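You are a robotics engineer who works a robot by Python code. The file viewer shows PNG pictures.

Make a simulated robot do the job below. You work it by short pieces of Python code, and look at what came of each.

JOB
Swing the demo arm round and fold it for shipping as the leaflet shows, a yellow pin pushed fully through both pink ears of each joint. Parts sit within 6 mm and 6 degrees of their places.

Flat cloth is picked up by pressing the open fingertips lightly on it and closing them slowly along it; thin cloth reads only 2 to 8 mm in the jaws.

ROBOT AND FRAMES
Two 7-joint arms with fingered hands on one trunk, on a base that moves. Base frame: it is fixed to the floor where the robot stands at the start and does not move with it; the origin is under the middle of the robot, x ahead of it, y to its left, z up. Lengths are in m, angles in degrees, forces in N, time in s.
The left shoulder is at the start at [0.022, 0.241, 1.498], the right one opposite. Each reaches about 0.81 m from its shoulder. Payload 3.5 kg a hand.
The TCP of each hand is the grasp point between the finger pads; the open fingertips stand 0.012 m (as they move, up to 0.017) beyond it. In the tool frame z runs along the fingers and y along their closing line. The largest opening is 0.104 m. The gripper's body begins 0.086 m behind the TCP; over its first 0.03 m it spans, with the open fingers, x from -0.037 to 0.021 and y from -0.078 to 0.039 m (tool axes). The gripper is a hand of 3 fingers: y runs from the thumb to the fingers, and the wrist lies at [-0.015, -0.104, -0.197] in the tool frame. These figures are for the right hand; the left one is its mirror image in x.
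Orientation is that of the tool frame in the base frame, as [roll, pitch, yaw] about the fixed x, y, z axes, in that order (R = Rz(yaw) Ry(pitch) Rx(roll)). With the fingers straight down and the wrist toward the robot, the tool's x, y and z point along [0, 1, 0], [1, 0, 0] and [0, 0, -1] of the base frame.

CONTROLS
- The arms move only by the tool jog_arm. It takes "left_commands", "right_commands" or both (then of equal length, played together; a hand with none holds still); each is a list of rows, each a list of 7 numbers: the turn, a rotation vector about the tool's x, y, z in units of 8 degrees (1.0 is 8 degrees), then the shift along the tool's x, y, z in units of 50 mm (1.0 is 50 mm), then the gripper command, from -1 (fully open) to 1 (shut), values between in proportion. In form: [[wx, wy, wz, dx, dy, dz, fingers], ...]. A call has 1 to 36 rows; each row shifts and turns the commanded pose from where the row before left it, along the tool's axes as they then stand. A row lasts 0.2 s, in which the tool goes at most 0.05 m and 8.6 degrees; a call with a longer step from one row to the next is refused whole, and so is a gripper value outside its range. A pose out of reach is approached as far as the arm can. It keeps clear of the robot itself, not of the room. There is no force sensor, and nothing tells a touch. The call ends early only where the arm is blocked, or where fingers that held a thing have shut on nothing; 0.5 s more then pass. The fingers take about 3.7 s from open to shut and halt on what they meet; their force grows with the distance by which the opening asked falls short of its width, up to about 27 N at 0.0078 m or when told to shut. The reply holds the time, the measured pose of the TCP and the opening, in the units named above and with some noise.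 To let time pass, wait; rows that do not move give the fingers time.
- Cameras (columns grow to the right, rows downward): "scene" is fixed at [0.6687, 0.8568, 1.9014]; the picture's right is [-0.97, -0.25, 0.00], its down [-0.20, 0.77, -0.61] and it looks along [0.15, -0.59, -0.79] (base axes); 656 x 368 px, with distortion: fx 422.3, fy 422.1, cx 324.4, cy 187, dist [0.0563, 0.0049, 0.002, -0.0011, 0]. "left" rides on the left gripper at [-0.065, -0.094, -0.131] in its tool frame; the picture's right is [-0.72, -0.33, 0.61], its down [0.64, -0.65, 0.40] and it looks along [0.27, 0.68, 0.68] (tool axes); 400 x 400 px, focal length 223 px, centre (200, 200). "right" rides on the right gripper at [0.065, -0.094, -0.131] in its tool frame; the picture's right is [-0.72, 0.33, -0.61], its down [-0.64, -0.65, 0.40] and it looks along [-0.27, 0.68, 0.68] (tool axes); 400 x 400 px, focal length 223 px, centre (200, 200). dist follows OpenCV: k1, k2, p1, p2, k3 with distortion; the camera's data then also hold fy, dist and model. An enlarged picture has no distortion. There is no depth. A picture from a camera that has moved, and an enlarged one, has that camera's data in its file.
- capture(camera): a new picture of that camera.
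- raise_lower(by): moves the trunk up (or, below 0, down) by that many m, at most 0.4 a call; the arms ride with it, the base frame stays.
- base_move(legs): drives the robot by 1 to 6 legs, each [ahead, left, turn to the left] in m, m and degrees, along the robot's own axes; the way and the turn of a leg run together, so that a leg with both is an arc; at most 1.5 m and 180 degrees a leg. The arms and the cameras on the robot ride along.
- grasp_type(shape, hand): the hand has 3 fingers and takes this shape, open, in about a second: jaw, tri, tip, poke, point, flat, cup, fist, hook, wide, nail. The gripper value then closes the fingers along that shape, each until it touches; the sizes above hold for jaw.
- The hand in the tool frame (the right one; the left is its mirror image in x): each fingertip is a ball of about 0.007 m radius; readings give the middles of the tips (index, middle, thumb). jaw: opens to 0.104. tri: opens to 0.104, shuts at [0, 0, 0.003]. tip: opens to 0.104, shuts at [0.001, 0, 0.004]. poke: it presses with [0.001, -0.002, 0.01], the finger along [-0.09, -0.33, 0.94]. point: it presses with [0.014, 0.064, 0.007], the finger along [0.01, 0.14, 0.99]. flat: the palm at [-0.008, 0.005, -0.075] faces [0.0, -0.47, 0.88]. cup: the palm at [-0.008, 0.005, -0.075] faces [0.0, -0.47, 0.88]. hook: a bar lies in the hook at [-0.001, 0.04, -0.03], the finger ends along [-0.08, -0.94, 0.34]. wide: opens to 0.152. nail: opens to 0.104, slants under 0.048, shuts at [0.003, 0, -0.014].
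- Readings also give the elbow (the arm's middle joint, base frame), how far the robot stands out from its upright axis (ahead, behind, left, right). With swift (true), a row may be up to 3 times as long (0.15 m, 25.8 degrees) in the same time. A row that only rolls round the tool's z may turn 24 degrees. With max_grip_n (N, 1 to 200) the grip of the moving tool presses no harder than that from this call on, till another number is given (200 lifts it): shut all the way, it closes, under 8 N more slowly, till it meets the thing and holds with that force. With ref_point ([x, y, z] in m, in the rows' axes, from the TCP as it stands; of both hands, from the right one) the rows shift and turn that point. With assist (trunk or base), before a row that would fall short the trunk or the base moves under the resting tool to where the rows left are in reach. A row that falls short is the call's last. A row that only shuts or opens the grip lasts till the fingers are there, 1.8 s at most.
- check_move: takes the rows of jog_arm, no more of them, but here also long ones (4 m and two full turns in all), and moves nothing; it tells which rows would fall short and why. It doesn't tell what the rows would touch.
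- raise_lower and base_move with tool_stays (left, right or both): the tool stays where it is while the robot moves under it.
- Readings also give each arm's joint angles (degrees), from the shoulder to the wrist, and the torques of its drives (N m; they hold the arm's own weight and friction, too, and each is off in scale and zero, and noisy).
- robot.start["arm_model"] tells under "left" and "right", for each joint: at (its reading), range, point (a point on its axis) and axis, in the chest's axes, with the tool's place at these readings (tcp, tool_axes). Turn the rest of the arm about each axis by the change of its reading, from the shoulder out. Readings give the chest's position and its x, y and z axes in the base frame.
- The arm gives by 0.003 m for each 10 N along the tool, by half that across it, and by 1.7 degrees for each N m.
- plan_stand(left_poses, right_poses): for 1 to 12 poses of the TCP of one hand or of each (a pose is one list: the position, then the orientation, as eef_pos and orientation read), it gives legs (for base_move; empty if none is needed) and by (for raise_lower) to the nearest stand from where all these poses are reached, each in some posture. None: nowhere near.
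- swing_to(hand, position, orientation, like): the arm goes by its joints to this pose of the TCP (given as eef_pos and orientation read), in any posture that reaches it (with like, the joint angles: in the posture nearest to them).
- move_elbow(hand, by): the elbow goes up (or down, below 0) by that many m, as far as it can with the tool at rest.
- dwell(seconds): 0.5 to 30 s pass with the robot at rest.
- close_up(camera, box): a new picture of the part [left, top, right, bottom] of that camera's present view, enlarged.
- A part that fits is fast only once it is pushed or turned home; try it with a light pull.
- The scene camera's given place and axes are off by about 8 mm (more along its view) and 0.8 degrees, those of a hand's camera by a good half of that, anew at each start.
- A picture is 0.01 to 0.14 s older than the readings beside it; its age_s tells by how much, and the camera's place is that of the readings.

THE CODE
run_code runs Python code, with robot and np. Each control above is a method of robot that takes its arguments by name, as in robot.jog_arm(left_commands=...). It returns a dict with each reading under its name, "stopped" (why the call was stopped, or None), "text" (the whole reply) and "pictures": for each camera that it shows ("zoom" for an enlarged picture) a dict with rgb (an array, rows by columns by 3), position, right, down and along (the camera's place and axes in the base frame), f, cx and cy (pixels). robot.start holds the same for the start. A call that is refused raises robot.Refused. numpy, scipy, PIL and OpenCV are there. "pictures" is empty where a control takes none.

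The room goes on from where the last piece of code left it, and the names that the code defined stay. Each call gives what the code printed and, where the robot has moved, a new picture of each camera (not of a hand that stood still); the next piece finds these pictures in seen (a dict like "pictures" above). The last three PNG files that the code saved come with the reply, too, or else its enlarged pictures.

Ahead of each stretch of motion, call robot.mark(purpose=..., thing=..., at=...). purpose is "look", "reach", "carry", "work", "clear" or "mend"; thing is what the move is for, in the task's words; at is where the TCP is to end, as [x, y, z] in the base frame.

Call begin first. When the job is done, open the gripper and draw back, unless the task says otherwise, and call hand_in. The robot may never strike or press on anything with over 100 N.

Request:
begin()

```text
The code runs in /workdir/runs/start0.
time_s: 0.0
left_eef_pos: [0.4423, 0.1677, 1.1846]
left_orientation: [-180.0, 0.1, 90.1]
left_gripper_width: 0.1036
left_shape: jaw
left_fingertips: [[-0.0059, 0.0573, 0.0029], [0.0111, 0.0583, 0.0047], [-0.0004, -0.0581, 0.0024]]
left_joint angles: [17.1, 10.2, -19.2, 119.8, 2.5, -97.3, 21.8]
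left_joint torques: [7.93, 0.36, 1.35, 4.17, -0.17, 0.6, 0.03]
left_elbow: [0.132, 0.286, 1.2193]
right_eef_pos: [0.4025, -0.1765, 1.2557]
right_orientation: [-180.0, -0.1, 90.0]
right_gripper_width: 0.1036
right_shape: jaw
right_fingertips: [[0.0063, 0.0573, 0.0031], [-0.0111, 0.059, 0.004], [-0.0002, -0.0584, 0.0019]]
right_joint angles: [22.7, 12.9, -18.7, 133.4, 7.9, -115.1, 24.8]
right_joint torques: [8.53, 0.45, 1.84, 3.14, -0.15, 0.54, 0.02]
right_elbow: [0.1587, -0.2999, 1.2369]
trunk travel left (down, up): [-0.592, 0.162]
robot x, y, heading: [0.0016, -0.0007, 0.0]
stands out: [0.518, 0.24, 0.345, 0.361]
chest position: [0.0025, 0.0, 1.4968]
chest axes: [[1.0, 0.0, -0.0063], [0.0, 1.0, 0.0], [0.0063, 0.0, 1.0]]
at 0 s; pictures: scene, right, left
```

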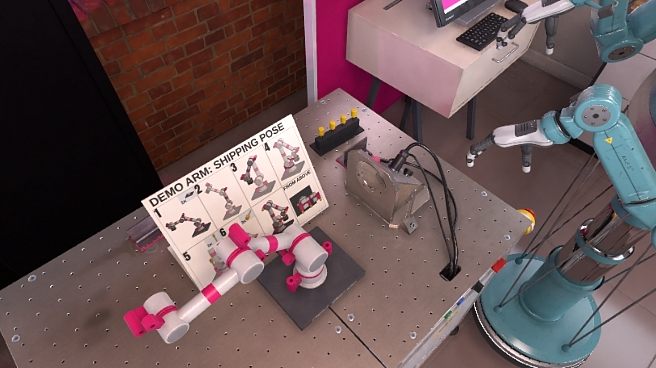

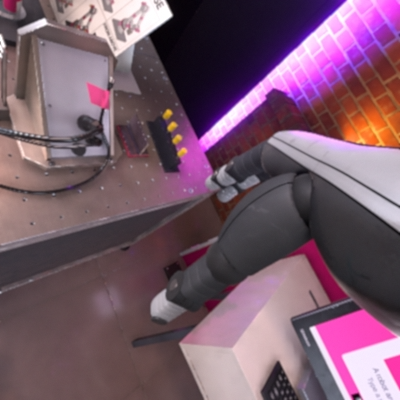

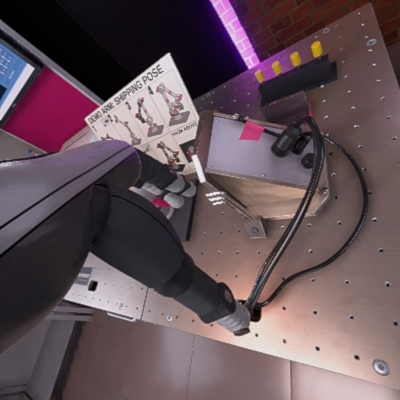

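```python
from PIL import Image
def cu(cam, box, name):
    r = robot.close_up(camera=cam, box=box)
    p = r['pictures']['zoom']
    Image.fromarray(p['rgb']).save(name)
    print(name, p['rgb'].shape, {k:v for k,v in p.items() if k!='rgb'})
    return p
z1=cu('scene',[135,105,335,295],'a.png')
z2=cu('scene',[110,205,380,355],'b.png')
z3=cu('scene',[295,95,385,165],'c.png')
print(robot.start.keys())
print(robot.start['arm_model'])
```

```text
a.png (373, 656, 3) {'position': array([0.6687, 0.8568, 1.9014]), 'right': array([-0.9676, -0.2525,  0.    ]), 'down': array([-0.1997,  0.7653, -0.6119]), 'along': array([ 0.1545, -0.592 , -0.791 ]), 'f': 831.4, 'cx': 501.5, 'cy': 161.2, 'age_s': 0.063}
b.png (373, 656, 3) {'position': array([0.6687, 0.8568, 1.9014]), 'right': array([-0.9676, -0.2525,  0.    ]), 'down': array([-0.1997,  0.7653, -0.6119]), 'along': array([ 0.1545, -0.592 , -0.791 ]), 'f': 1039.5, 'cx': 519.2, 'cy': -39.7, 'age_s': 0.063}
c.png (373, 656, 3) {'position': array([0.6687, 0.8568, 1.9014]), 'right': array([-0.9676, -0.2525,  0.    ]), 'down': array([-0.1997,  0.7653, -0.6119]), 'along': array([ 0.1545, -0.592 , -0.791 ]), 'f': 2251.3, 'cx': 244.9, 'cy': 490.1, 'age_s': 0.063}
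dict_keys(['stopped', 'text', 'time_s', 'left_eef_pos', 'left_orientation', 'left_gripper_width', 'left_shape', 'left_fingertips', 'left_joint angles', 'left_joint torques', 'left_elbow', 'right_eef_pos', 'right_orientation', 'right_gripper_width', 'right_shape', 'right_fingertips', 'right_joint angles', 'right_joint torques', 'right_elbow', 'trunk travel left (down, up)', 'robot x, y, heading', 'stands out', 'chest position', 'chest axes', 'pictures', 'arm_model'])
{'left': {'at': [17.12, 10.2, -19.17, 119.76, 2.5, -97.33, 21.81], 'range': [[-66.0, 170.0], [-23.0, 147.0], [-147.0, 147.0], [2.0, 144.0], [-164.0, 164.0], [-115.0, 115.0], [-172.0, 172.0]], 'point': [[0.02, 0.1735, 0.0], [0.02, 0.2405, 0.0], [0.0462, 0.2565, -0.0851], [0.1338, 0.2846, -0.2773], [0.2125, 0.2516, -0.2388], [0.3364, 0.1818, -0.1138], [0.3698, 0.1818, -0.1575]], 'axis': [[0.0, -1.0, 0.0], [0.9557, 0.0, 0.2944], [-0.2897, -0.1771, 0.9406], [-0.2647, -0.9296, -0.2565], [-0.6547, 0.3685, -0.66], [-0.2953, -0.9284, -0.2254], [-0.6067, 0.0, 0.795]], 'slides': [False, False, False, False, False, False, False], 'tcp': [0.442, 0.1668, -0.3104], 'tool_axes': [[0.0, 1.0, 0.0], [1.0, 0.0, 0.0061], [0.0061, 0.0, -1.0]]}, 'right': {'at': [22.72, 12.91, -18.69, 133.42, 7.86, -115.11, 24.84], 'range': [[-66.0, 170.0], [-23.0, 147.0], [-147.0, 147.0], [2.0, 144.0], [-164.0, 164.0], [-115.0, 115.0], [-172.0, 172.0]], 'point': [[0.02, -0.1735, 0.0], [0.02, -0.2405, 0.0], [0.0541, -0.2607, -0.0813], [0.1594, -0.299, -0.2625], [0.2204, -0.2636, -0.2009], [0.2953, -0.1915, -0.0427], [0.3287, -0.1915, -0.0864]], 'axis': [[0.0, -1.0, 0.0], [-0.9224, 0.0, -0.3863], [0.3765, -0.2235, -0.8991], [0.2138, -0.9233, 0.319], [0.3959, 0.3804, 0.8358], [0.3338, -0.9075, 0.2549], [0.6067, -0.0001, -0.795]], 'slides': [False, False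, False, False, False, False, False], 'tcp': [0.401, -0.1765, -0.2393], 'tool_axes': [[0.0001, 1.0, -0.0001], [1.0, -0.0001, 0.0061], [0.0061, -0.0001, -1.0]]}}
at 0 s; pictures: a.png, b.png, c.png
```

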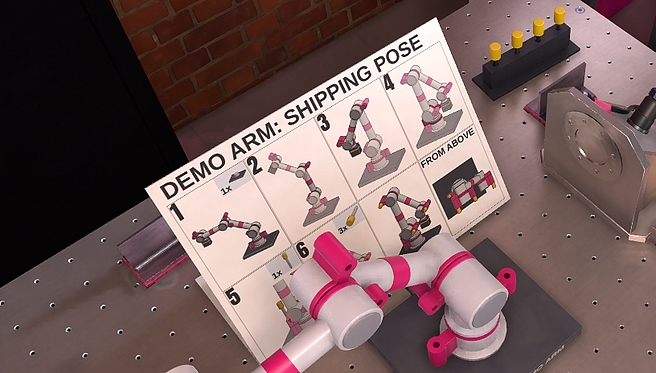

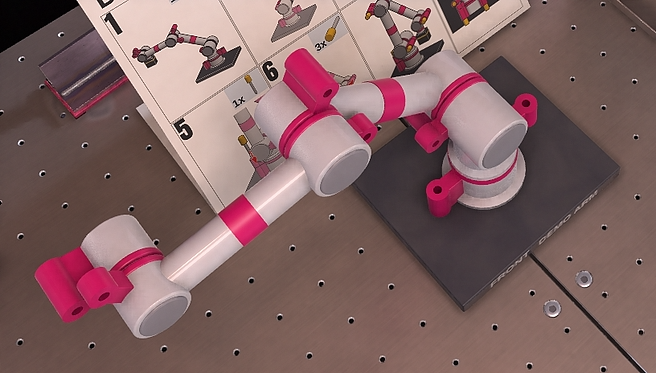

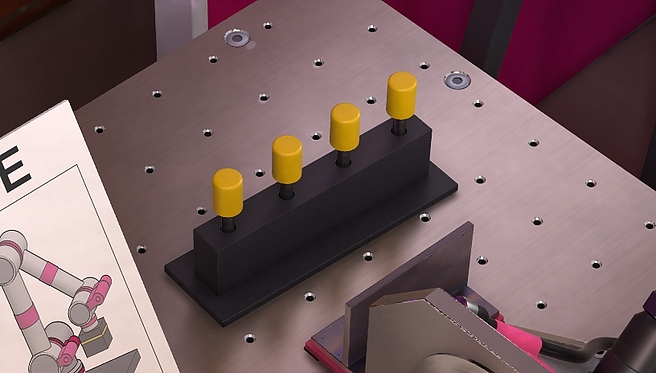

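```python
def cu(cam, box, name=None, up=1):
    r = robot.close_up(camera=cam, box=box)
    p = r['pictures']['zoom']
    if name:
        im=Image.fromarray(p['rgb'])
        if up!=1: im=im.resize((int(im.width*up),int(im.height*up)),Image.LANCZOS)
        im.save(name)
    return p
z1=cu('scene',[150,175,255,240],'a.png',2)
z2=cu('scene',[220,130,330,205],'b.png',2)
z3=cu('scene',[235,175,335,240],'c.png',2)
```

```text
at 0 s; pictures: a.png, b.png, c.png
```

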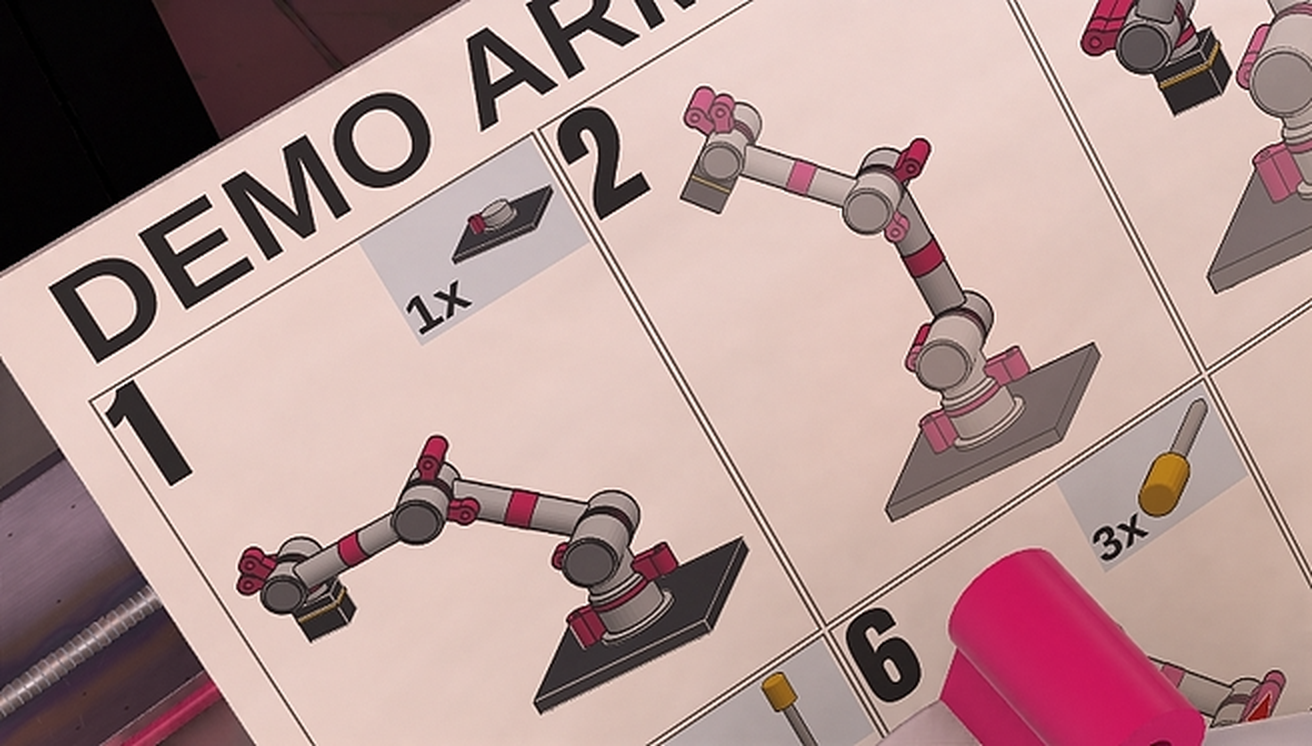

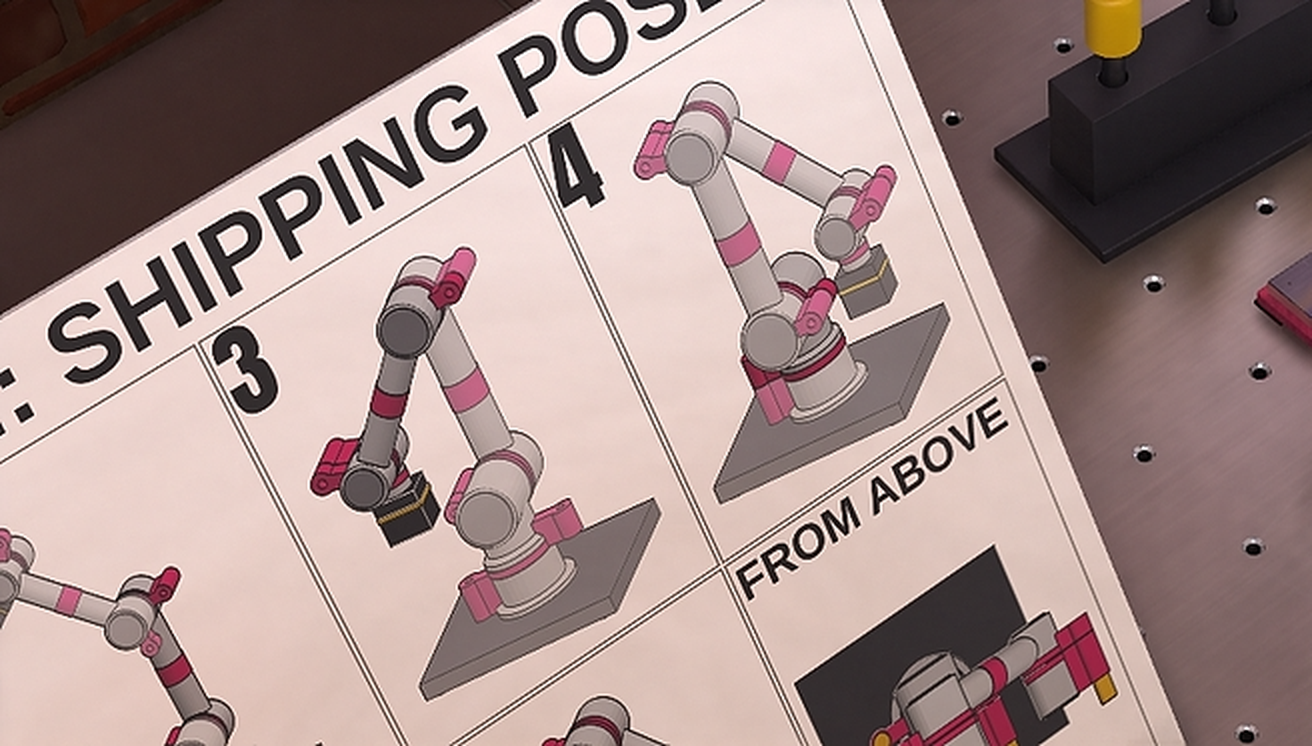

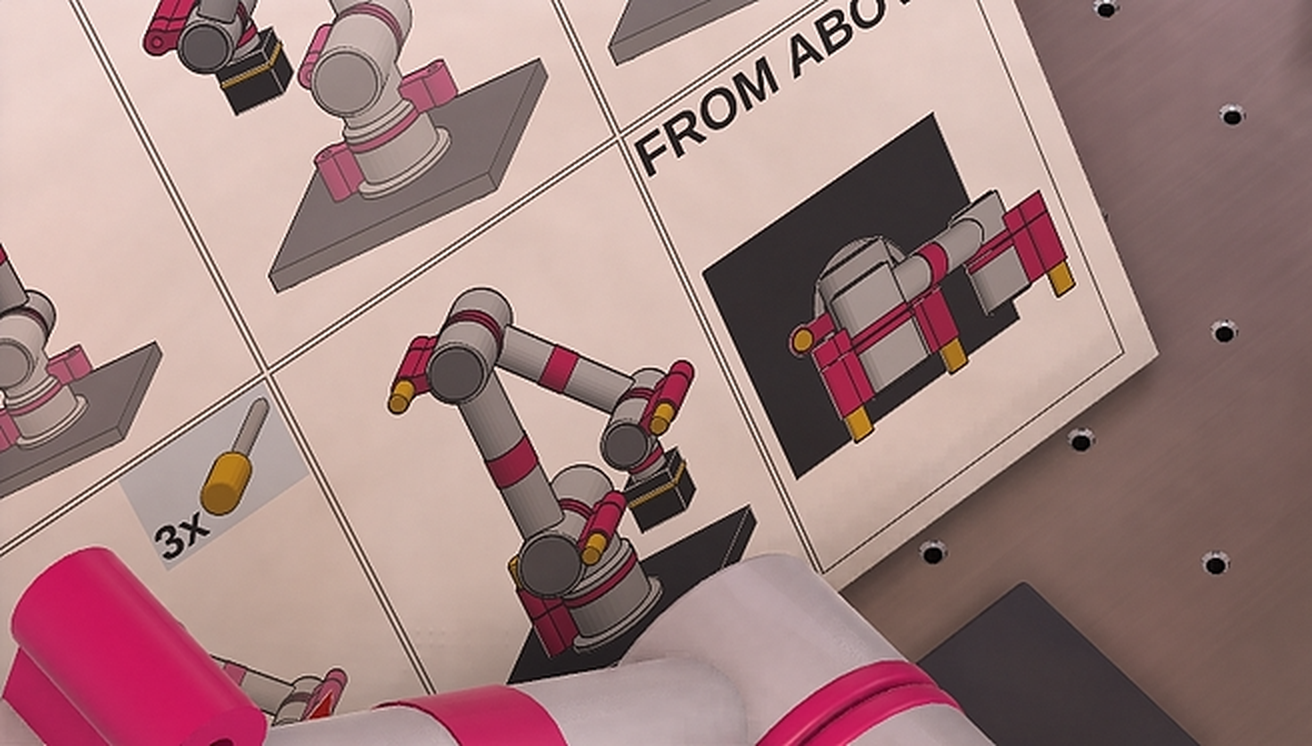

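```python
z1=cu('scene',[165,215,275,290],'a.png',2)
z2=cu('scene',[255,215,365,300],'b.png',2)
z3=cu('scene',[110,275,220,350],'c.png',2)
```

```text
at 0 s; pictures: a.png, b.png, c.png
```

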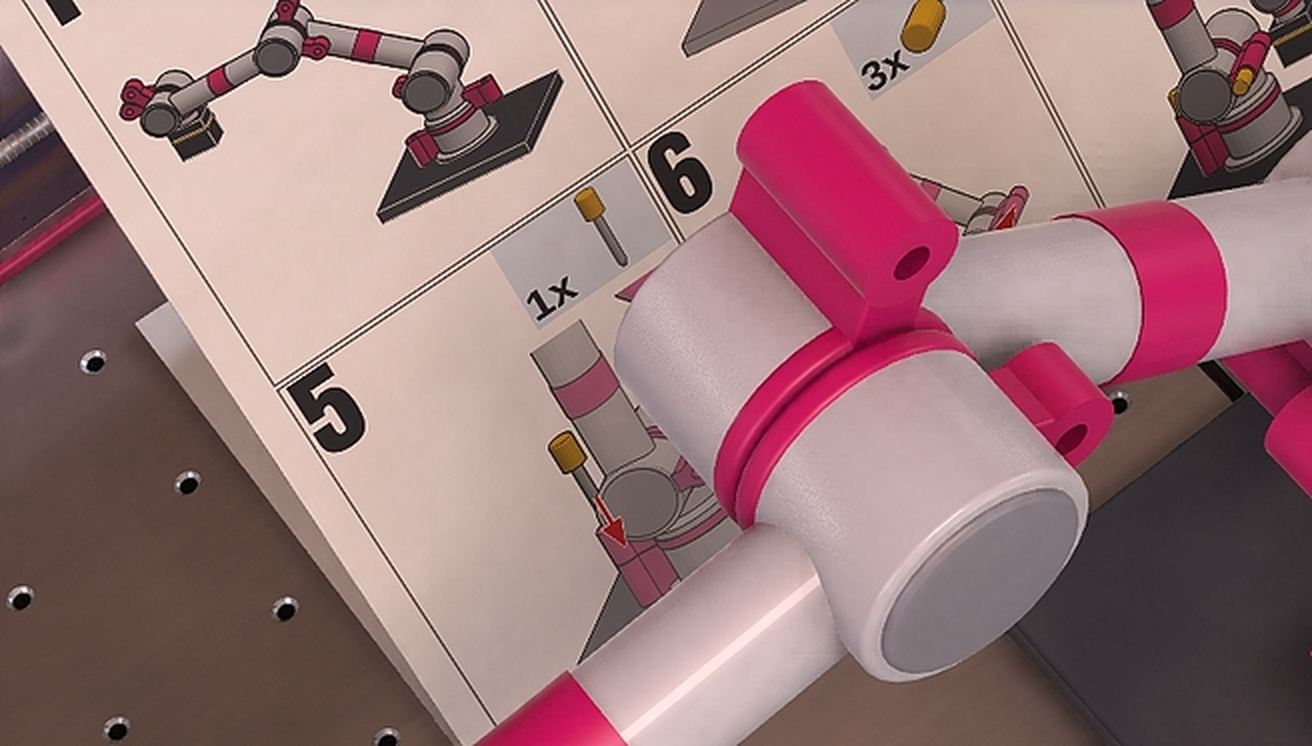

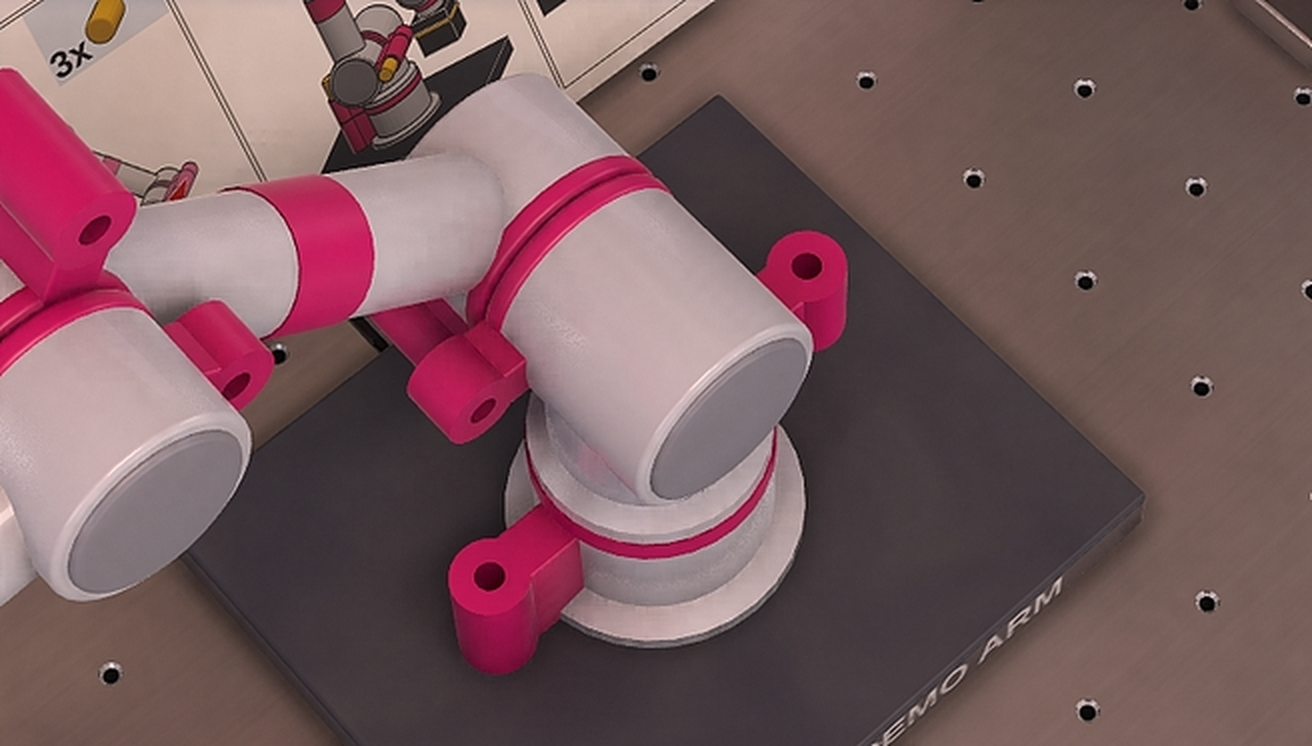

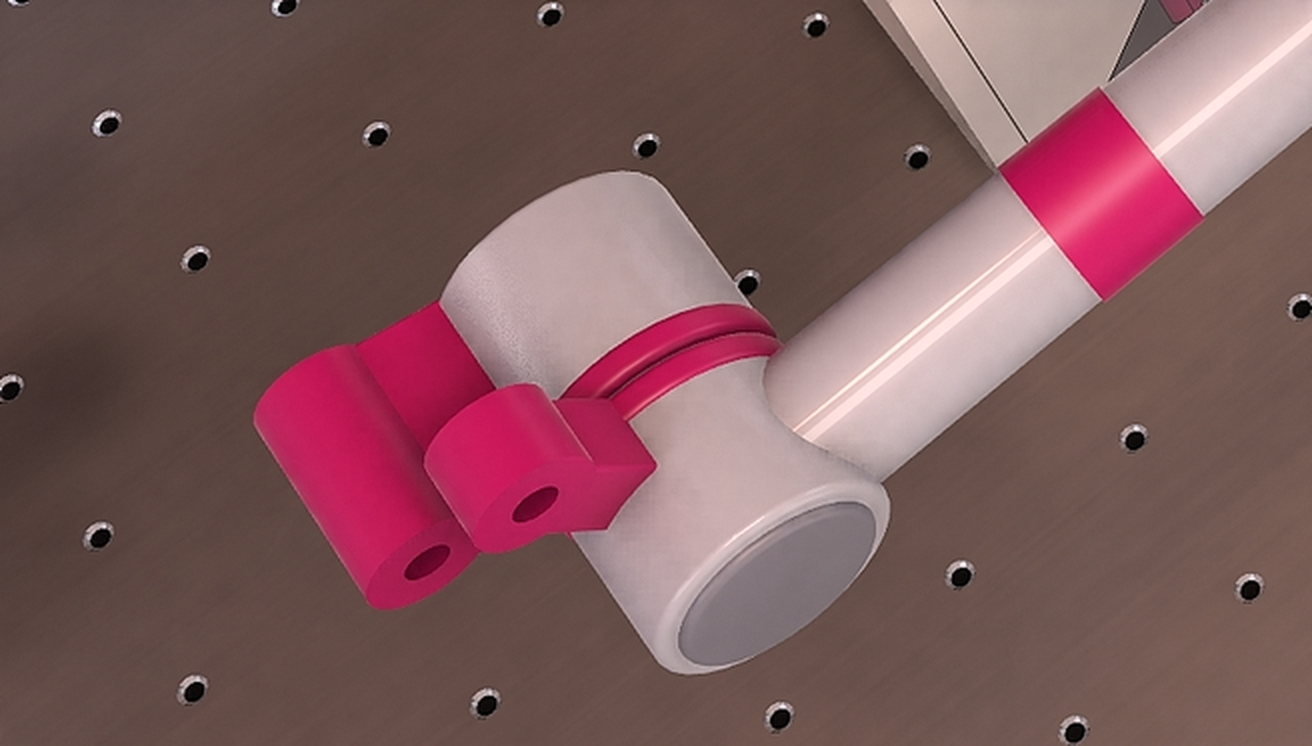

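```python
zs_pins=cu('scene',[290,95,400,157],'a.png',2)
zl_pins=cu('left',[240,20,350,130],'b.png',2)
zr_pins=cu('right',[120,90,220,190],'c.png',2)
for z in (zs_pins,zl_pins,zr_pins): print(z['rgb'].shape,{k:v for k,v in z.items() if k!='rgb'})
```

```text
(373, 656, 3) {'position': array([0.6687, 0.8568, 1.9014]), 'right': array([-0.9676, -0.2525,  0.    ]), 'down': array([-0.1997,  0.7653, -0.6119]), 'along': array([ 0.1545, -0.592 , -0.791 ]), 'f': 2520.5, 'cx': 205.1, 'cy': 550.4, 'age_s': 0.063}
(400, 400, 3) {'position': array([0.3484, 0.1026, 1.3148]), 'right': array([-0.3261, -0.7187, -0.6141]), 'down': array([-0.6532,  0.6408, -0.4033]), 'along': array([ 0.6834,  0.2696, -0.6784]), 'f': 809.5, 'cx': -145.5, 'cy': 654.5, 'age_s': 0.024}
(400, 400, 3) {'position': array([ 0.3084, -0.1099,  1.3864]), 'right': array([ 0.3272, -0.7189,  0.6132]), 'down': array([-0.6529, -0.6412, -0.4033]), 'along': array([ 0.6831, -0.2684, -0.6792]), 'f': 890.5, 'cx': 320.0, 'cy': 440.0, 'age_s': 0.027}
at 0 s; pictures: a.png, b.png, c.png
```

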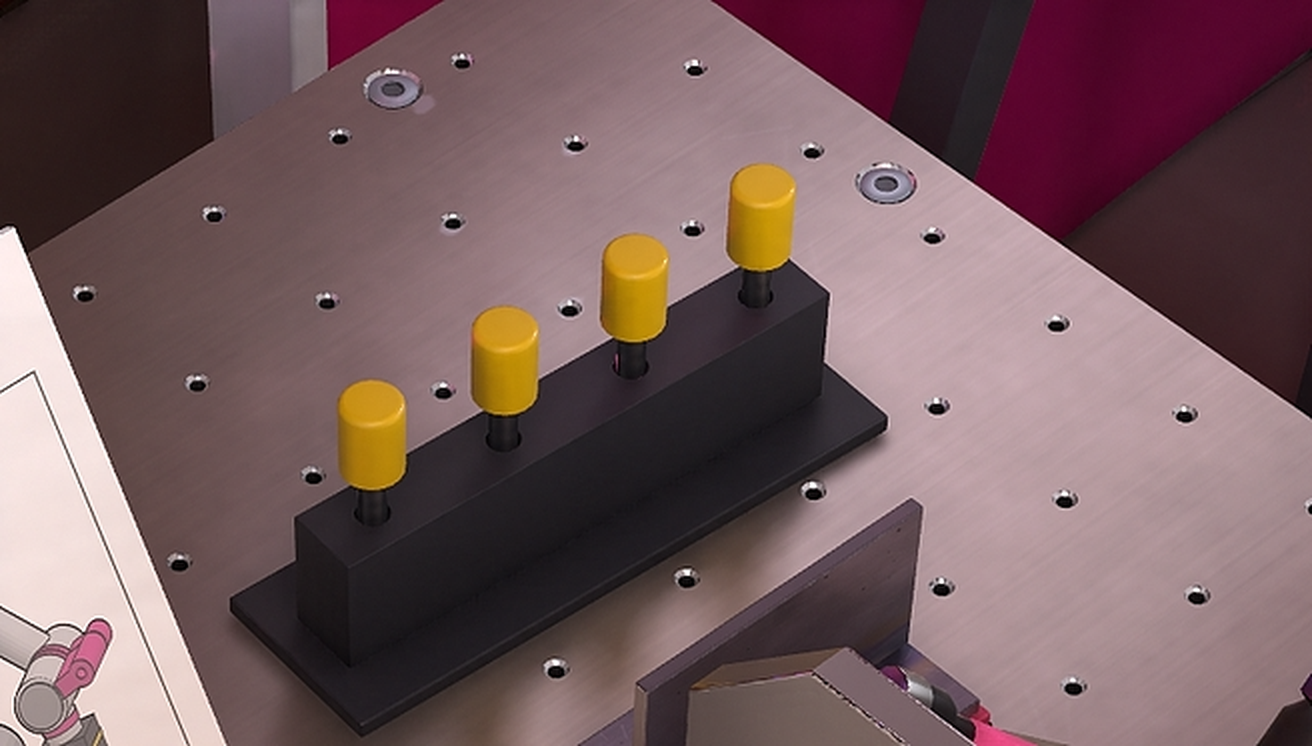

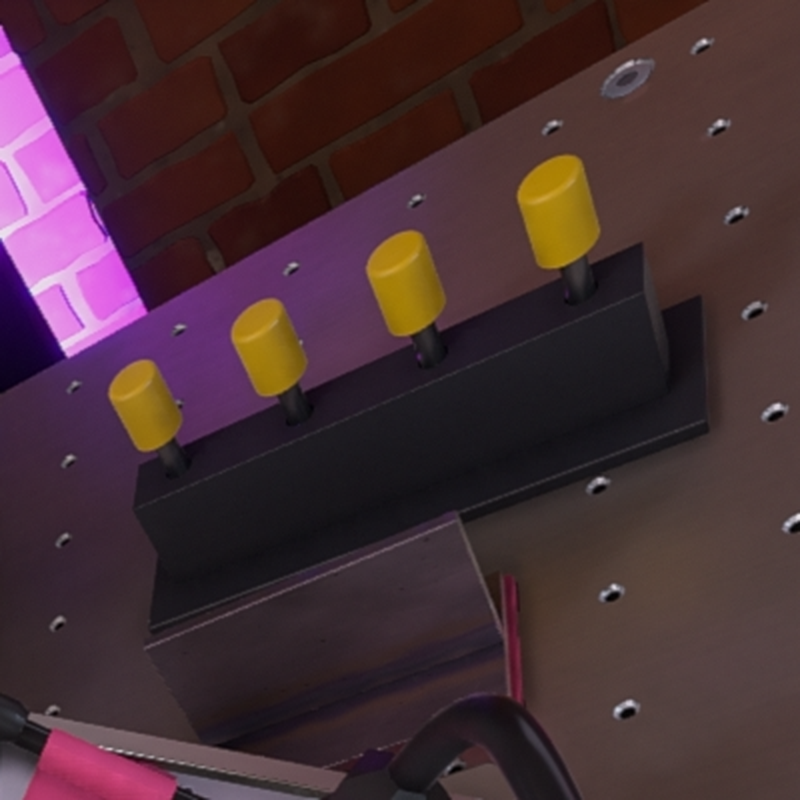

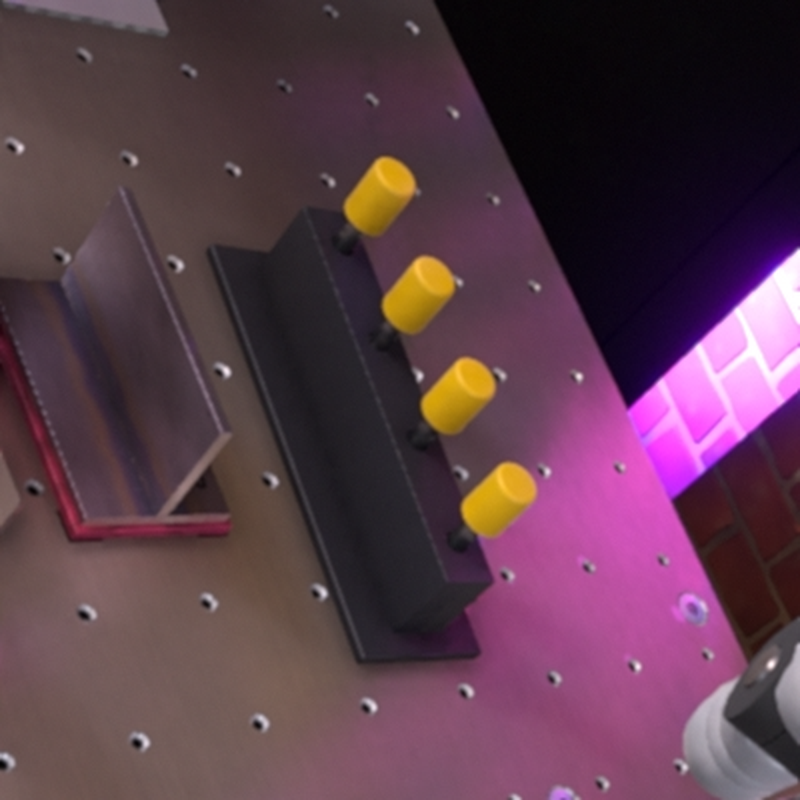

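```python
np.set_printoptions(precision=4,suppress=True,linewidth=150)
def ray(p,u,v,up=1):
    u=(u+0.5)/up-0.5 if False else u/up; v=v/up
    d=np.array(p['right'])*(u-p['cx'])/p['f']+np.array(p['down'])*(v-p['cy'])/p['f']+np.array(p['along'])
    return np.array(p['position']),d/np.linalg.norm(d)
def tri(rays):
    A=np.zeros((3,3));b=np.zeros(3)
    for o,d in rays:
        M=np.eye(3)-np.outer(d,d);A+=M;b+=M@o
    x=np.linalg.solve(A,b)
    return x,[round(float(np.linalg.norm(np.cross(x-o,d))),4) for o,d in rays]
def onz(r,z):
    o,d=r;return o+d*(z-o[2])/d[2]
def proj(p,X,up=1):
    X=np.atleast_2d(X)-np.array(p['position'])
    z=X@np.array(p['along'])
    return np.stack([p['cx']+p['f']*(X@np.array(p['right']))/z,p['cy']+p['f']*(X@np.array(p['down']))/z],-1)*up
S=[(372,402),(505,328),(635,255),(762,184)]
L=[(132,379),(256,318),(395,253),(550,179)]
R=[(395,176),(433,275),(474,376),(516,482)]
for s,l,r in zip(S,L,R):
    print(tri([ray(zs_pins,*s,2),ray(zl_pins,*l,2),ray(zr_pins,*r,2)]), tri([ray(zl_pins,*l,2),ray(zr_pins,*r,2)]))
print('base corner',tri([ray(zs_pins,887,420,2),ray(zl_pins,707,423,2),ray(zr_pins,361,658,2)]))
print('base corner',tri([ray(zs_pins,362,724,2),ray(zl_pins,151,627,2),ray(zr_pins,213,246,2)]))
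print('screw',tri([ray(zs_pins,392,89,2),ray(zl_pins,628,78,2),ray(zr_pins,693,609,2)]))
```

```text
(array([ 0.9154, -0.0582,  0.9707]), [0.0032, 0.0093, 0.0076]) (array([ 0.8928, -0.0556,  0.9837]), [0.0073, 0.0073])
(array([ 0.8881, -0.0935,  0.9702]), [0.0039, 0.0095, 0.0075]) (array([ 0.8652, -0.0893,  0.9838]), [0.007, 0.007])
(array([ 0.8608, -0.1291,  0.9696]), [0.0047, 0.0102, 0.0078]) (array([ 0.8387, -0.1233,  0.9829]), [0.0076, 0.0076])
(array([ 0.8336, -0.1651,  0.9686]), [0.0053, 0.0105, 0.0078]) (array([ 0.8126, -0.1579,  0.9816]), [0.0076, 0.0076])
base corner (array([ 0.7928, -0.1671,  0.8869]), [0.0061, 0.0107, 0.0073])
base corner (array([ 0.9085, -0.0191,  0.8897]), [0.0029, 0.009, 0.0073])
screw (array([ 0.9675, -0.2772,  0.8796]), [0.0046, 0.0117, 0.0089])
at 0 s; pictures: none, as the robot has not moved
```

```python
import cv2, pickle
def mosaic(cam, K=4):
    W,H=(656,368) if cam=='scene' else (400,400)
    base=robot.capture(camera=cam)['pictures'][cam]
    f=base['f']*K; cx=base['cx']*K; cy=base['cy']*K
    out=np.zeros((H*K,W*K,3),np.uint8)
    n=K+1
    w=W/K;h=H/K
    for i in range(n):
        for j in range(n):
            l=round((W-w)*i/(n-1)); t=round((H-h)*j/(n-1))
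            p=cu(cam,[l,t,int(l+w),int(t+h)])
            s=f/p['f']
            # continuous coords: pixel centre = idx+0.5
            M=np.array([[s,0,cx-s*p['cx']+0.5*s-0.5],[0,s,cy-s*p['cy']+0.5*s-0.5]])
            wim=cv2.warpAffine(p['rgb'],M,(W*K,H*K),flags=cv2.INTER_CUBIC)
            m=cv2.warpAffine(np.ones(p['rgb'].shape[:2],np.uint8)*255,M,(W*K,H*K),flags=cv2.INTER_NEAREST)
            m=cv2.erode(m,np.ones((7,7),np.uint8))>0
            out[m]=wim[m]
    q=dict(rgb=out,f=f,cx=cx,cy=cy)
    for k in('position','right','down','along'): q[k]=np.array(p[k])
    return q
import time
t=time.time()
ms0=mosaic('scene',4); print(time.time()-t)
ml0=mosaic('left',3); mr0=mosaic('right',3)
Image.fromarray(ms0['rgb']).save('a.png');Image.fromarray(ml0['rgb']).save('b.png');Image.fromarray(mr0['rgb']).save('c.png')
print(time.time()-t, {k:v for k,v in ms0.items() if k!='rgb'},{k:v for k,v in ml0.items() if k!='rgb'})
```

```text
17.943982362747192
35.52348351478577 {'f': 1689.2, 'cx': 1297.6, 'cy': 748.0, 'position': array([0.6687, 0.8568, 1.9014]), 'right': array([-0.9676, -0.2525,  0.    ]), 'down': array([-0.1997,  0.7653, -0.6119]), 'along': array([ 0.1545, -0.592 , -0.791 ])} {'f': 667.8, 'cx': 600.0, 'cy': 600.0, 'position': array([0.3484, 0.1026, 1.3148]), 'right': array([-0.3261, -0.7187, -0.6141]), 'down': array([-0.6532,  0.6408, -0.4033]), 'along': array([ 0.6834,  0.2696, -0.6784])}
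at 0 s; pictures: b.png, c.png
```

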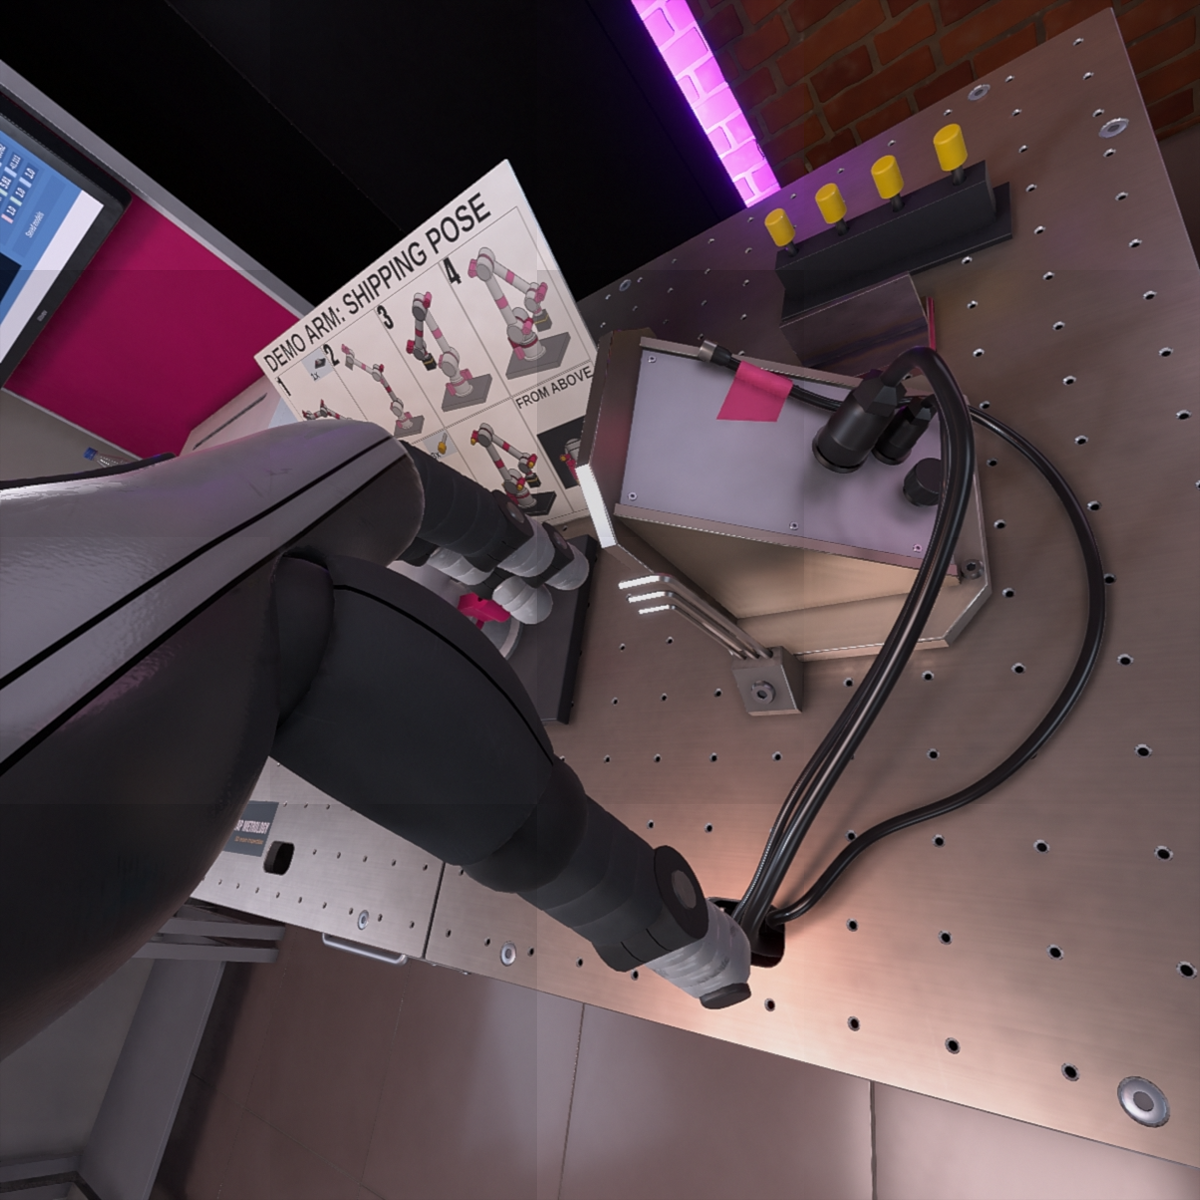

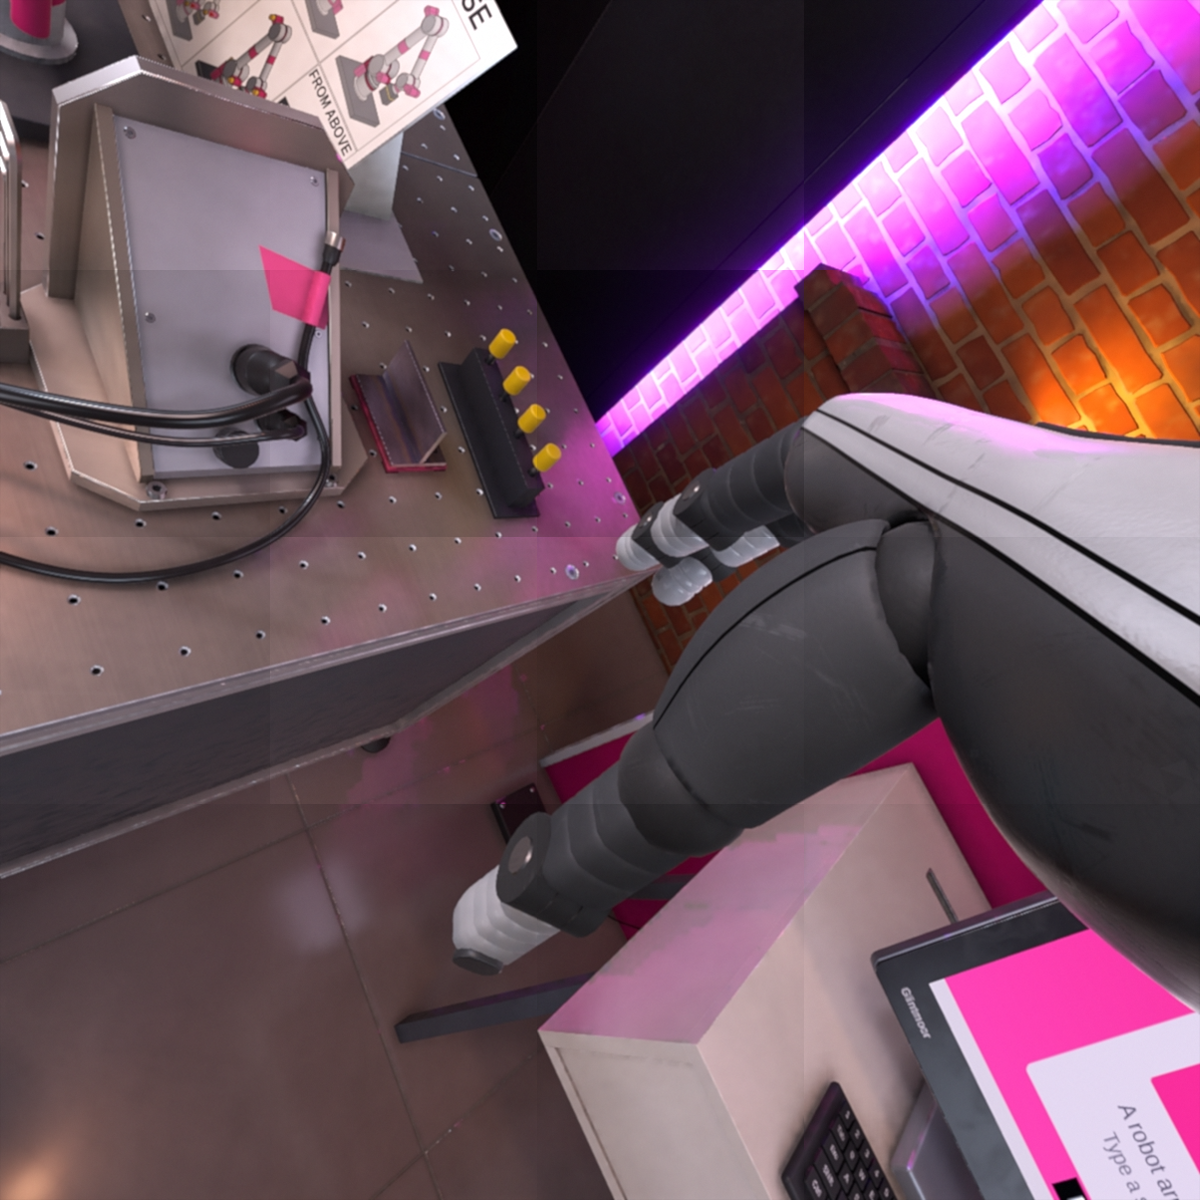

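```python
def ortho(p,z,x0,x1,y0,y1,res=0.001):
    # picture: up = +x, left = +y
    xs=np.arange(x1,x0,-res); ys=np.arange(y1,y0,-res)
    X,Y=np.meshgrid(xs,ys,indexing='ij')
    P=np.stack([X,Y,np.full_like(X,z)],-1).reshape(-1,3)
    uv=proj(p,P).reshape(X.shape+(2,)).astype(np.float32)-0.5
    dep=((P-p['position'])@p['along']).reshape(X.shape)
    uv[dep<0.01]=-10
    return cv2.remap(p['rgb'],uv[...,0],uv[...,1],cv2.INTER_LINEAR)
o=ortho(ms0,0.88,0.0,1.8,-0.5,1.1,0.00125)
for x in np.arange(0,1.81,0.2):
    r=int((1.8-x)/0.00125); cv2.line(o,(0,r),(o.shape[1],r),(0,255,0),1); cv2.putText(o,'x%.1f'%x,(2,r-3),0,0.6,(0,255,0),1)
for y in np.arange(-0.4,1.11,0.2):
    c=int((1.1-y)/0.00125); cv2.line(o,(c,0),(c,o.shape[0]),(0,255,0),1); cv2.putText(o,'y%.1f'%y,(c+2,20),0,0.6,(0,255,0),1)
Image.fromarray(o).save('b.png')
Image.fromarray(ms0['rgb']).resize((1640,920),Image.LANCZOS).save('a.png')
```

```text
at 0 s; pictures: b.png, a.png
```

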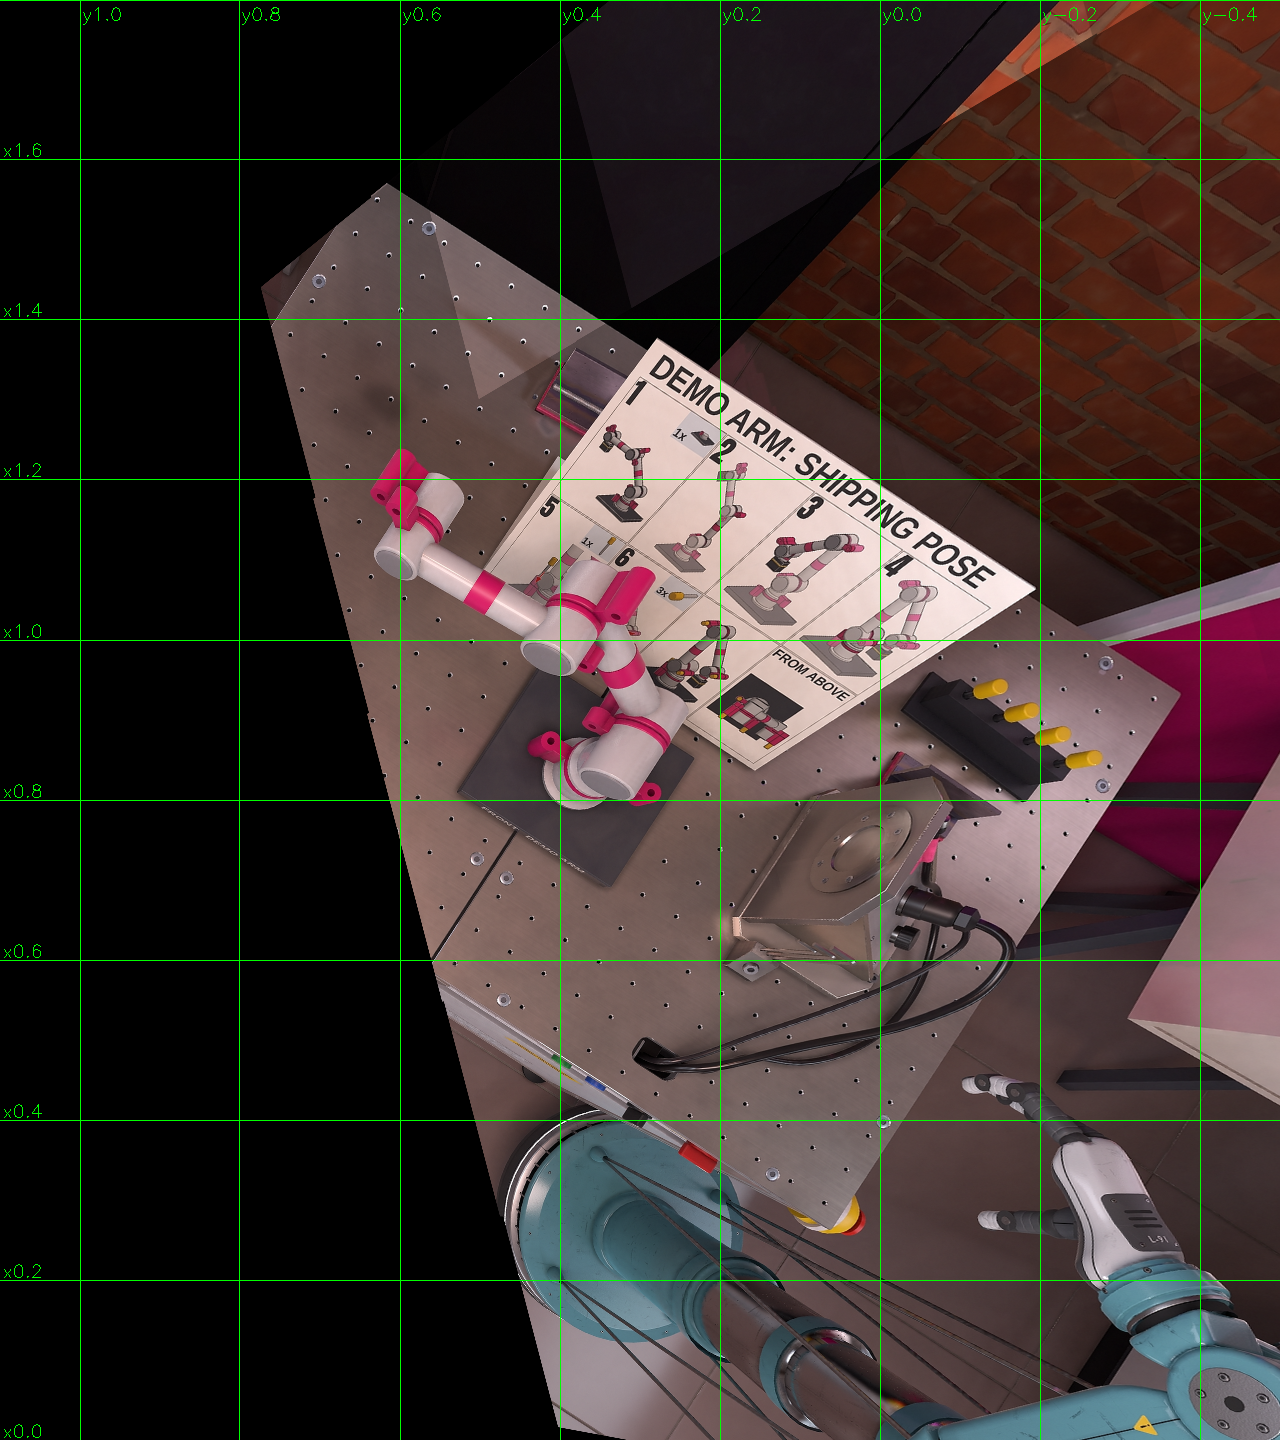

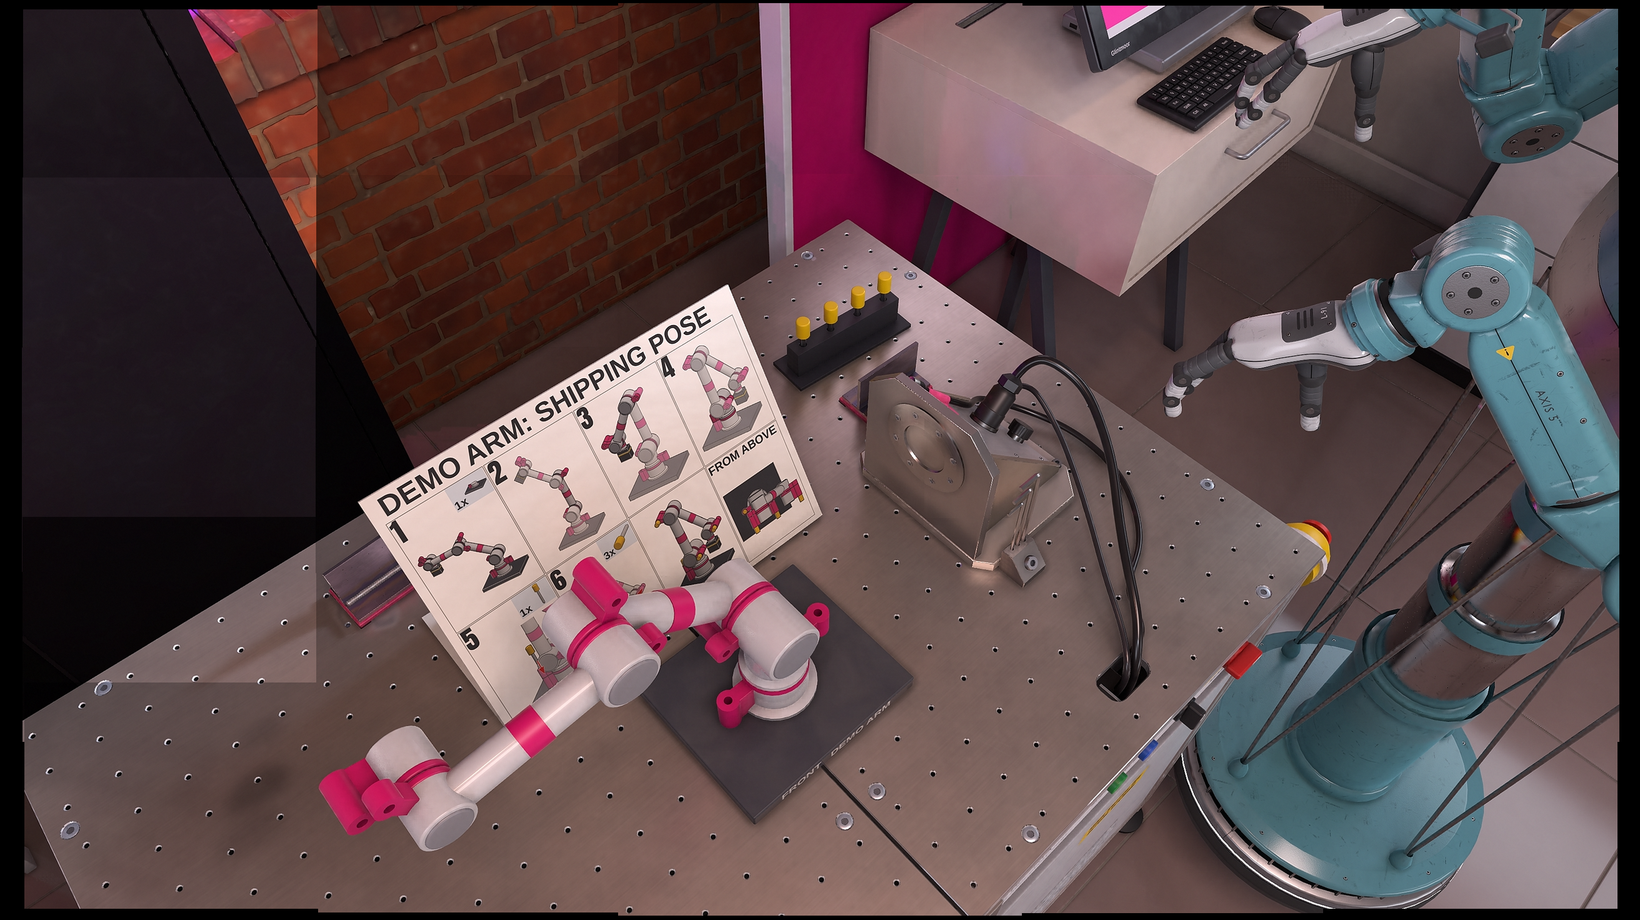

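```python
from scipy import ndimage as ndi
from scipy.optimize import least_squares
from scipy.spatial.transform import Rotation as Rot
def holes(p,zt=0.88,dia=0.007):
    g=p['rgb'].astype(np.float32).mean(2)
    bg=cv2.medianBlur(g.astype(np.uint8),31).astype(np.float32)
    m=(g<bg*0.45)&(bg>45)
    lab,n=ndi.label(m)
    out=[]
    for i,sl in enumerate(ndi.find_objects(lab)):
        mm=lab[sl]==i+1
        a=mm.sum()
        if a<4 or a>1500: continue
        ys,xs=np.nonzero(mm); u=xs.mean()+sl[1].start+0.5; v=ys.mean()+sl[0].start+0.5
        o,d=ray(p,u,v)
        if d[2]>-0.2: continue
        X=onz((o,d),zt)
        J=np.stack([onz(ray(p,u+1,v),zt)-X,onz(ray(p,u,v+1),zt)-X],1)[:2]
        C=J@(np.cov(np.stack([xs,ys]),bias=True)+np.eye(2)/12)@J.T
        ev=4*np.sqrt(np.linalg.eigvalsh(C))
        if ev[0]<0.0035 or ev[1]>0.010 or ev[1]/ev[0]>1.7: continue
        out.append((u,v,X[0],X[1],ev[0],ev[1]))
    return np.array(out)
hs=holes(ms0);hl=holes(ml0);hr=holes(mr0)
print(len(hs),len(hl),len(hr),np.median(hs[:,4:],0),np.median(hl[:,4:],0))
o=np.full((1400,1200,3),255,np.uint8)
for h,c in((hs,(255,0,0)),(hl,(0,160,0)),(hr,(0,0,255))):
    for r in h: cv2.circle(o,(int((0.8-r[3])*1000),int((1.6-r[2])*1000)),3,c,-1)
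Image.fromarray(o).save('a.png')
```

```text
185 36 5 [0.0042 0.0046] [0.0039 0.0042]
at 0 s; pictures: a.png
```

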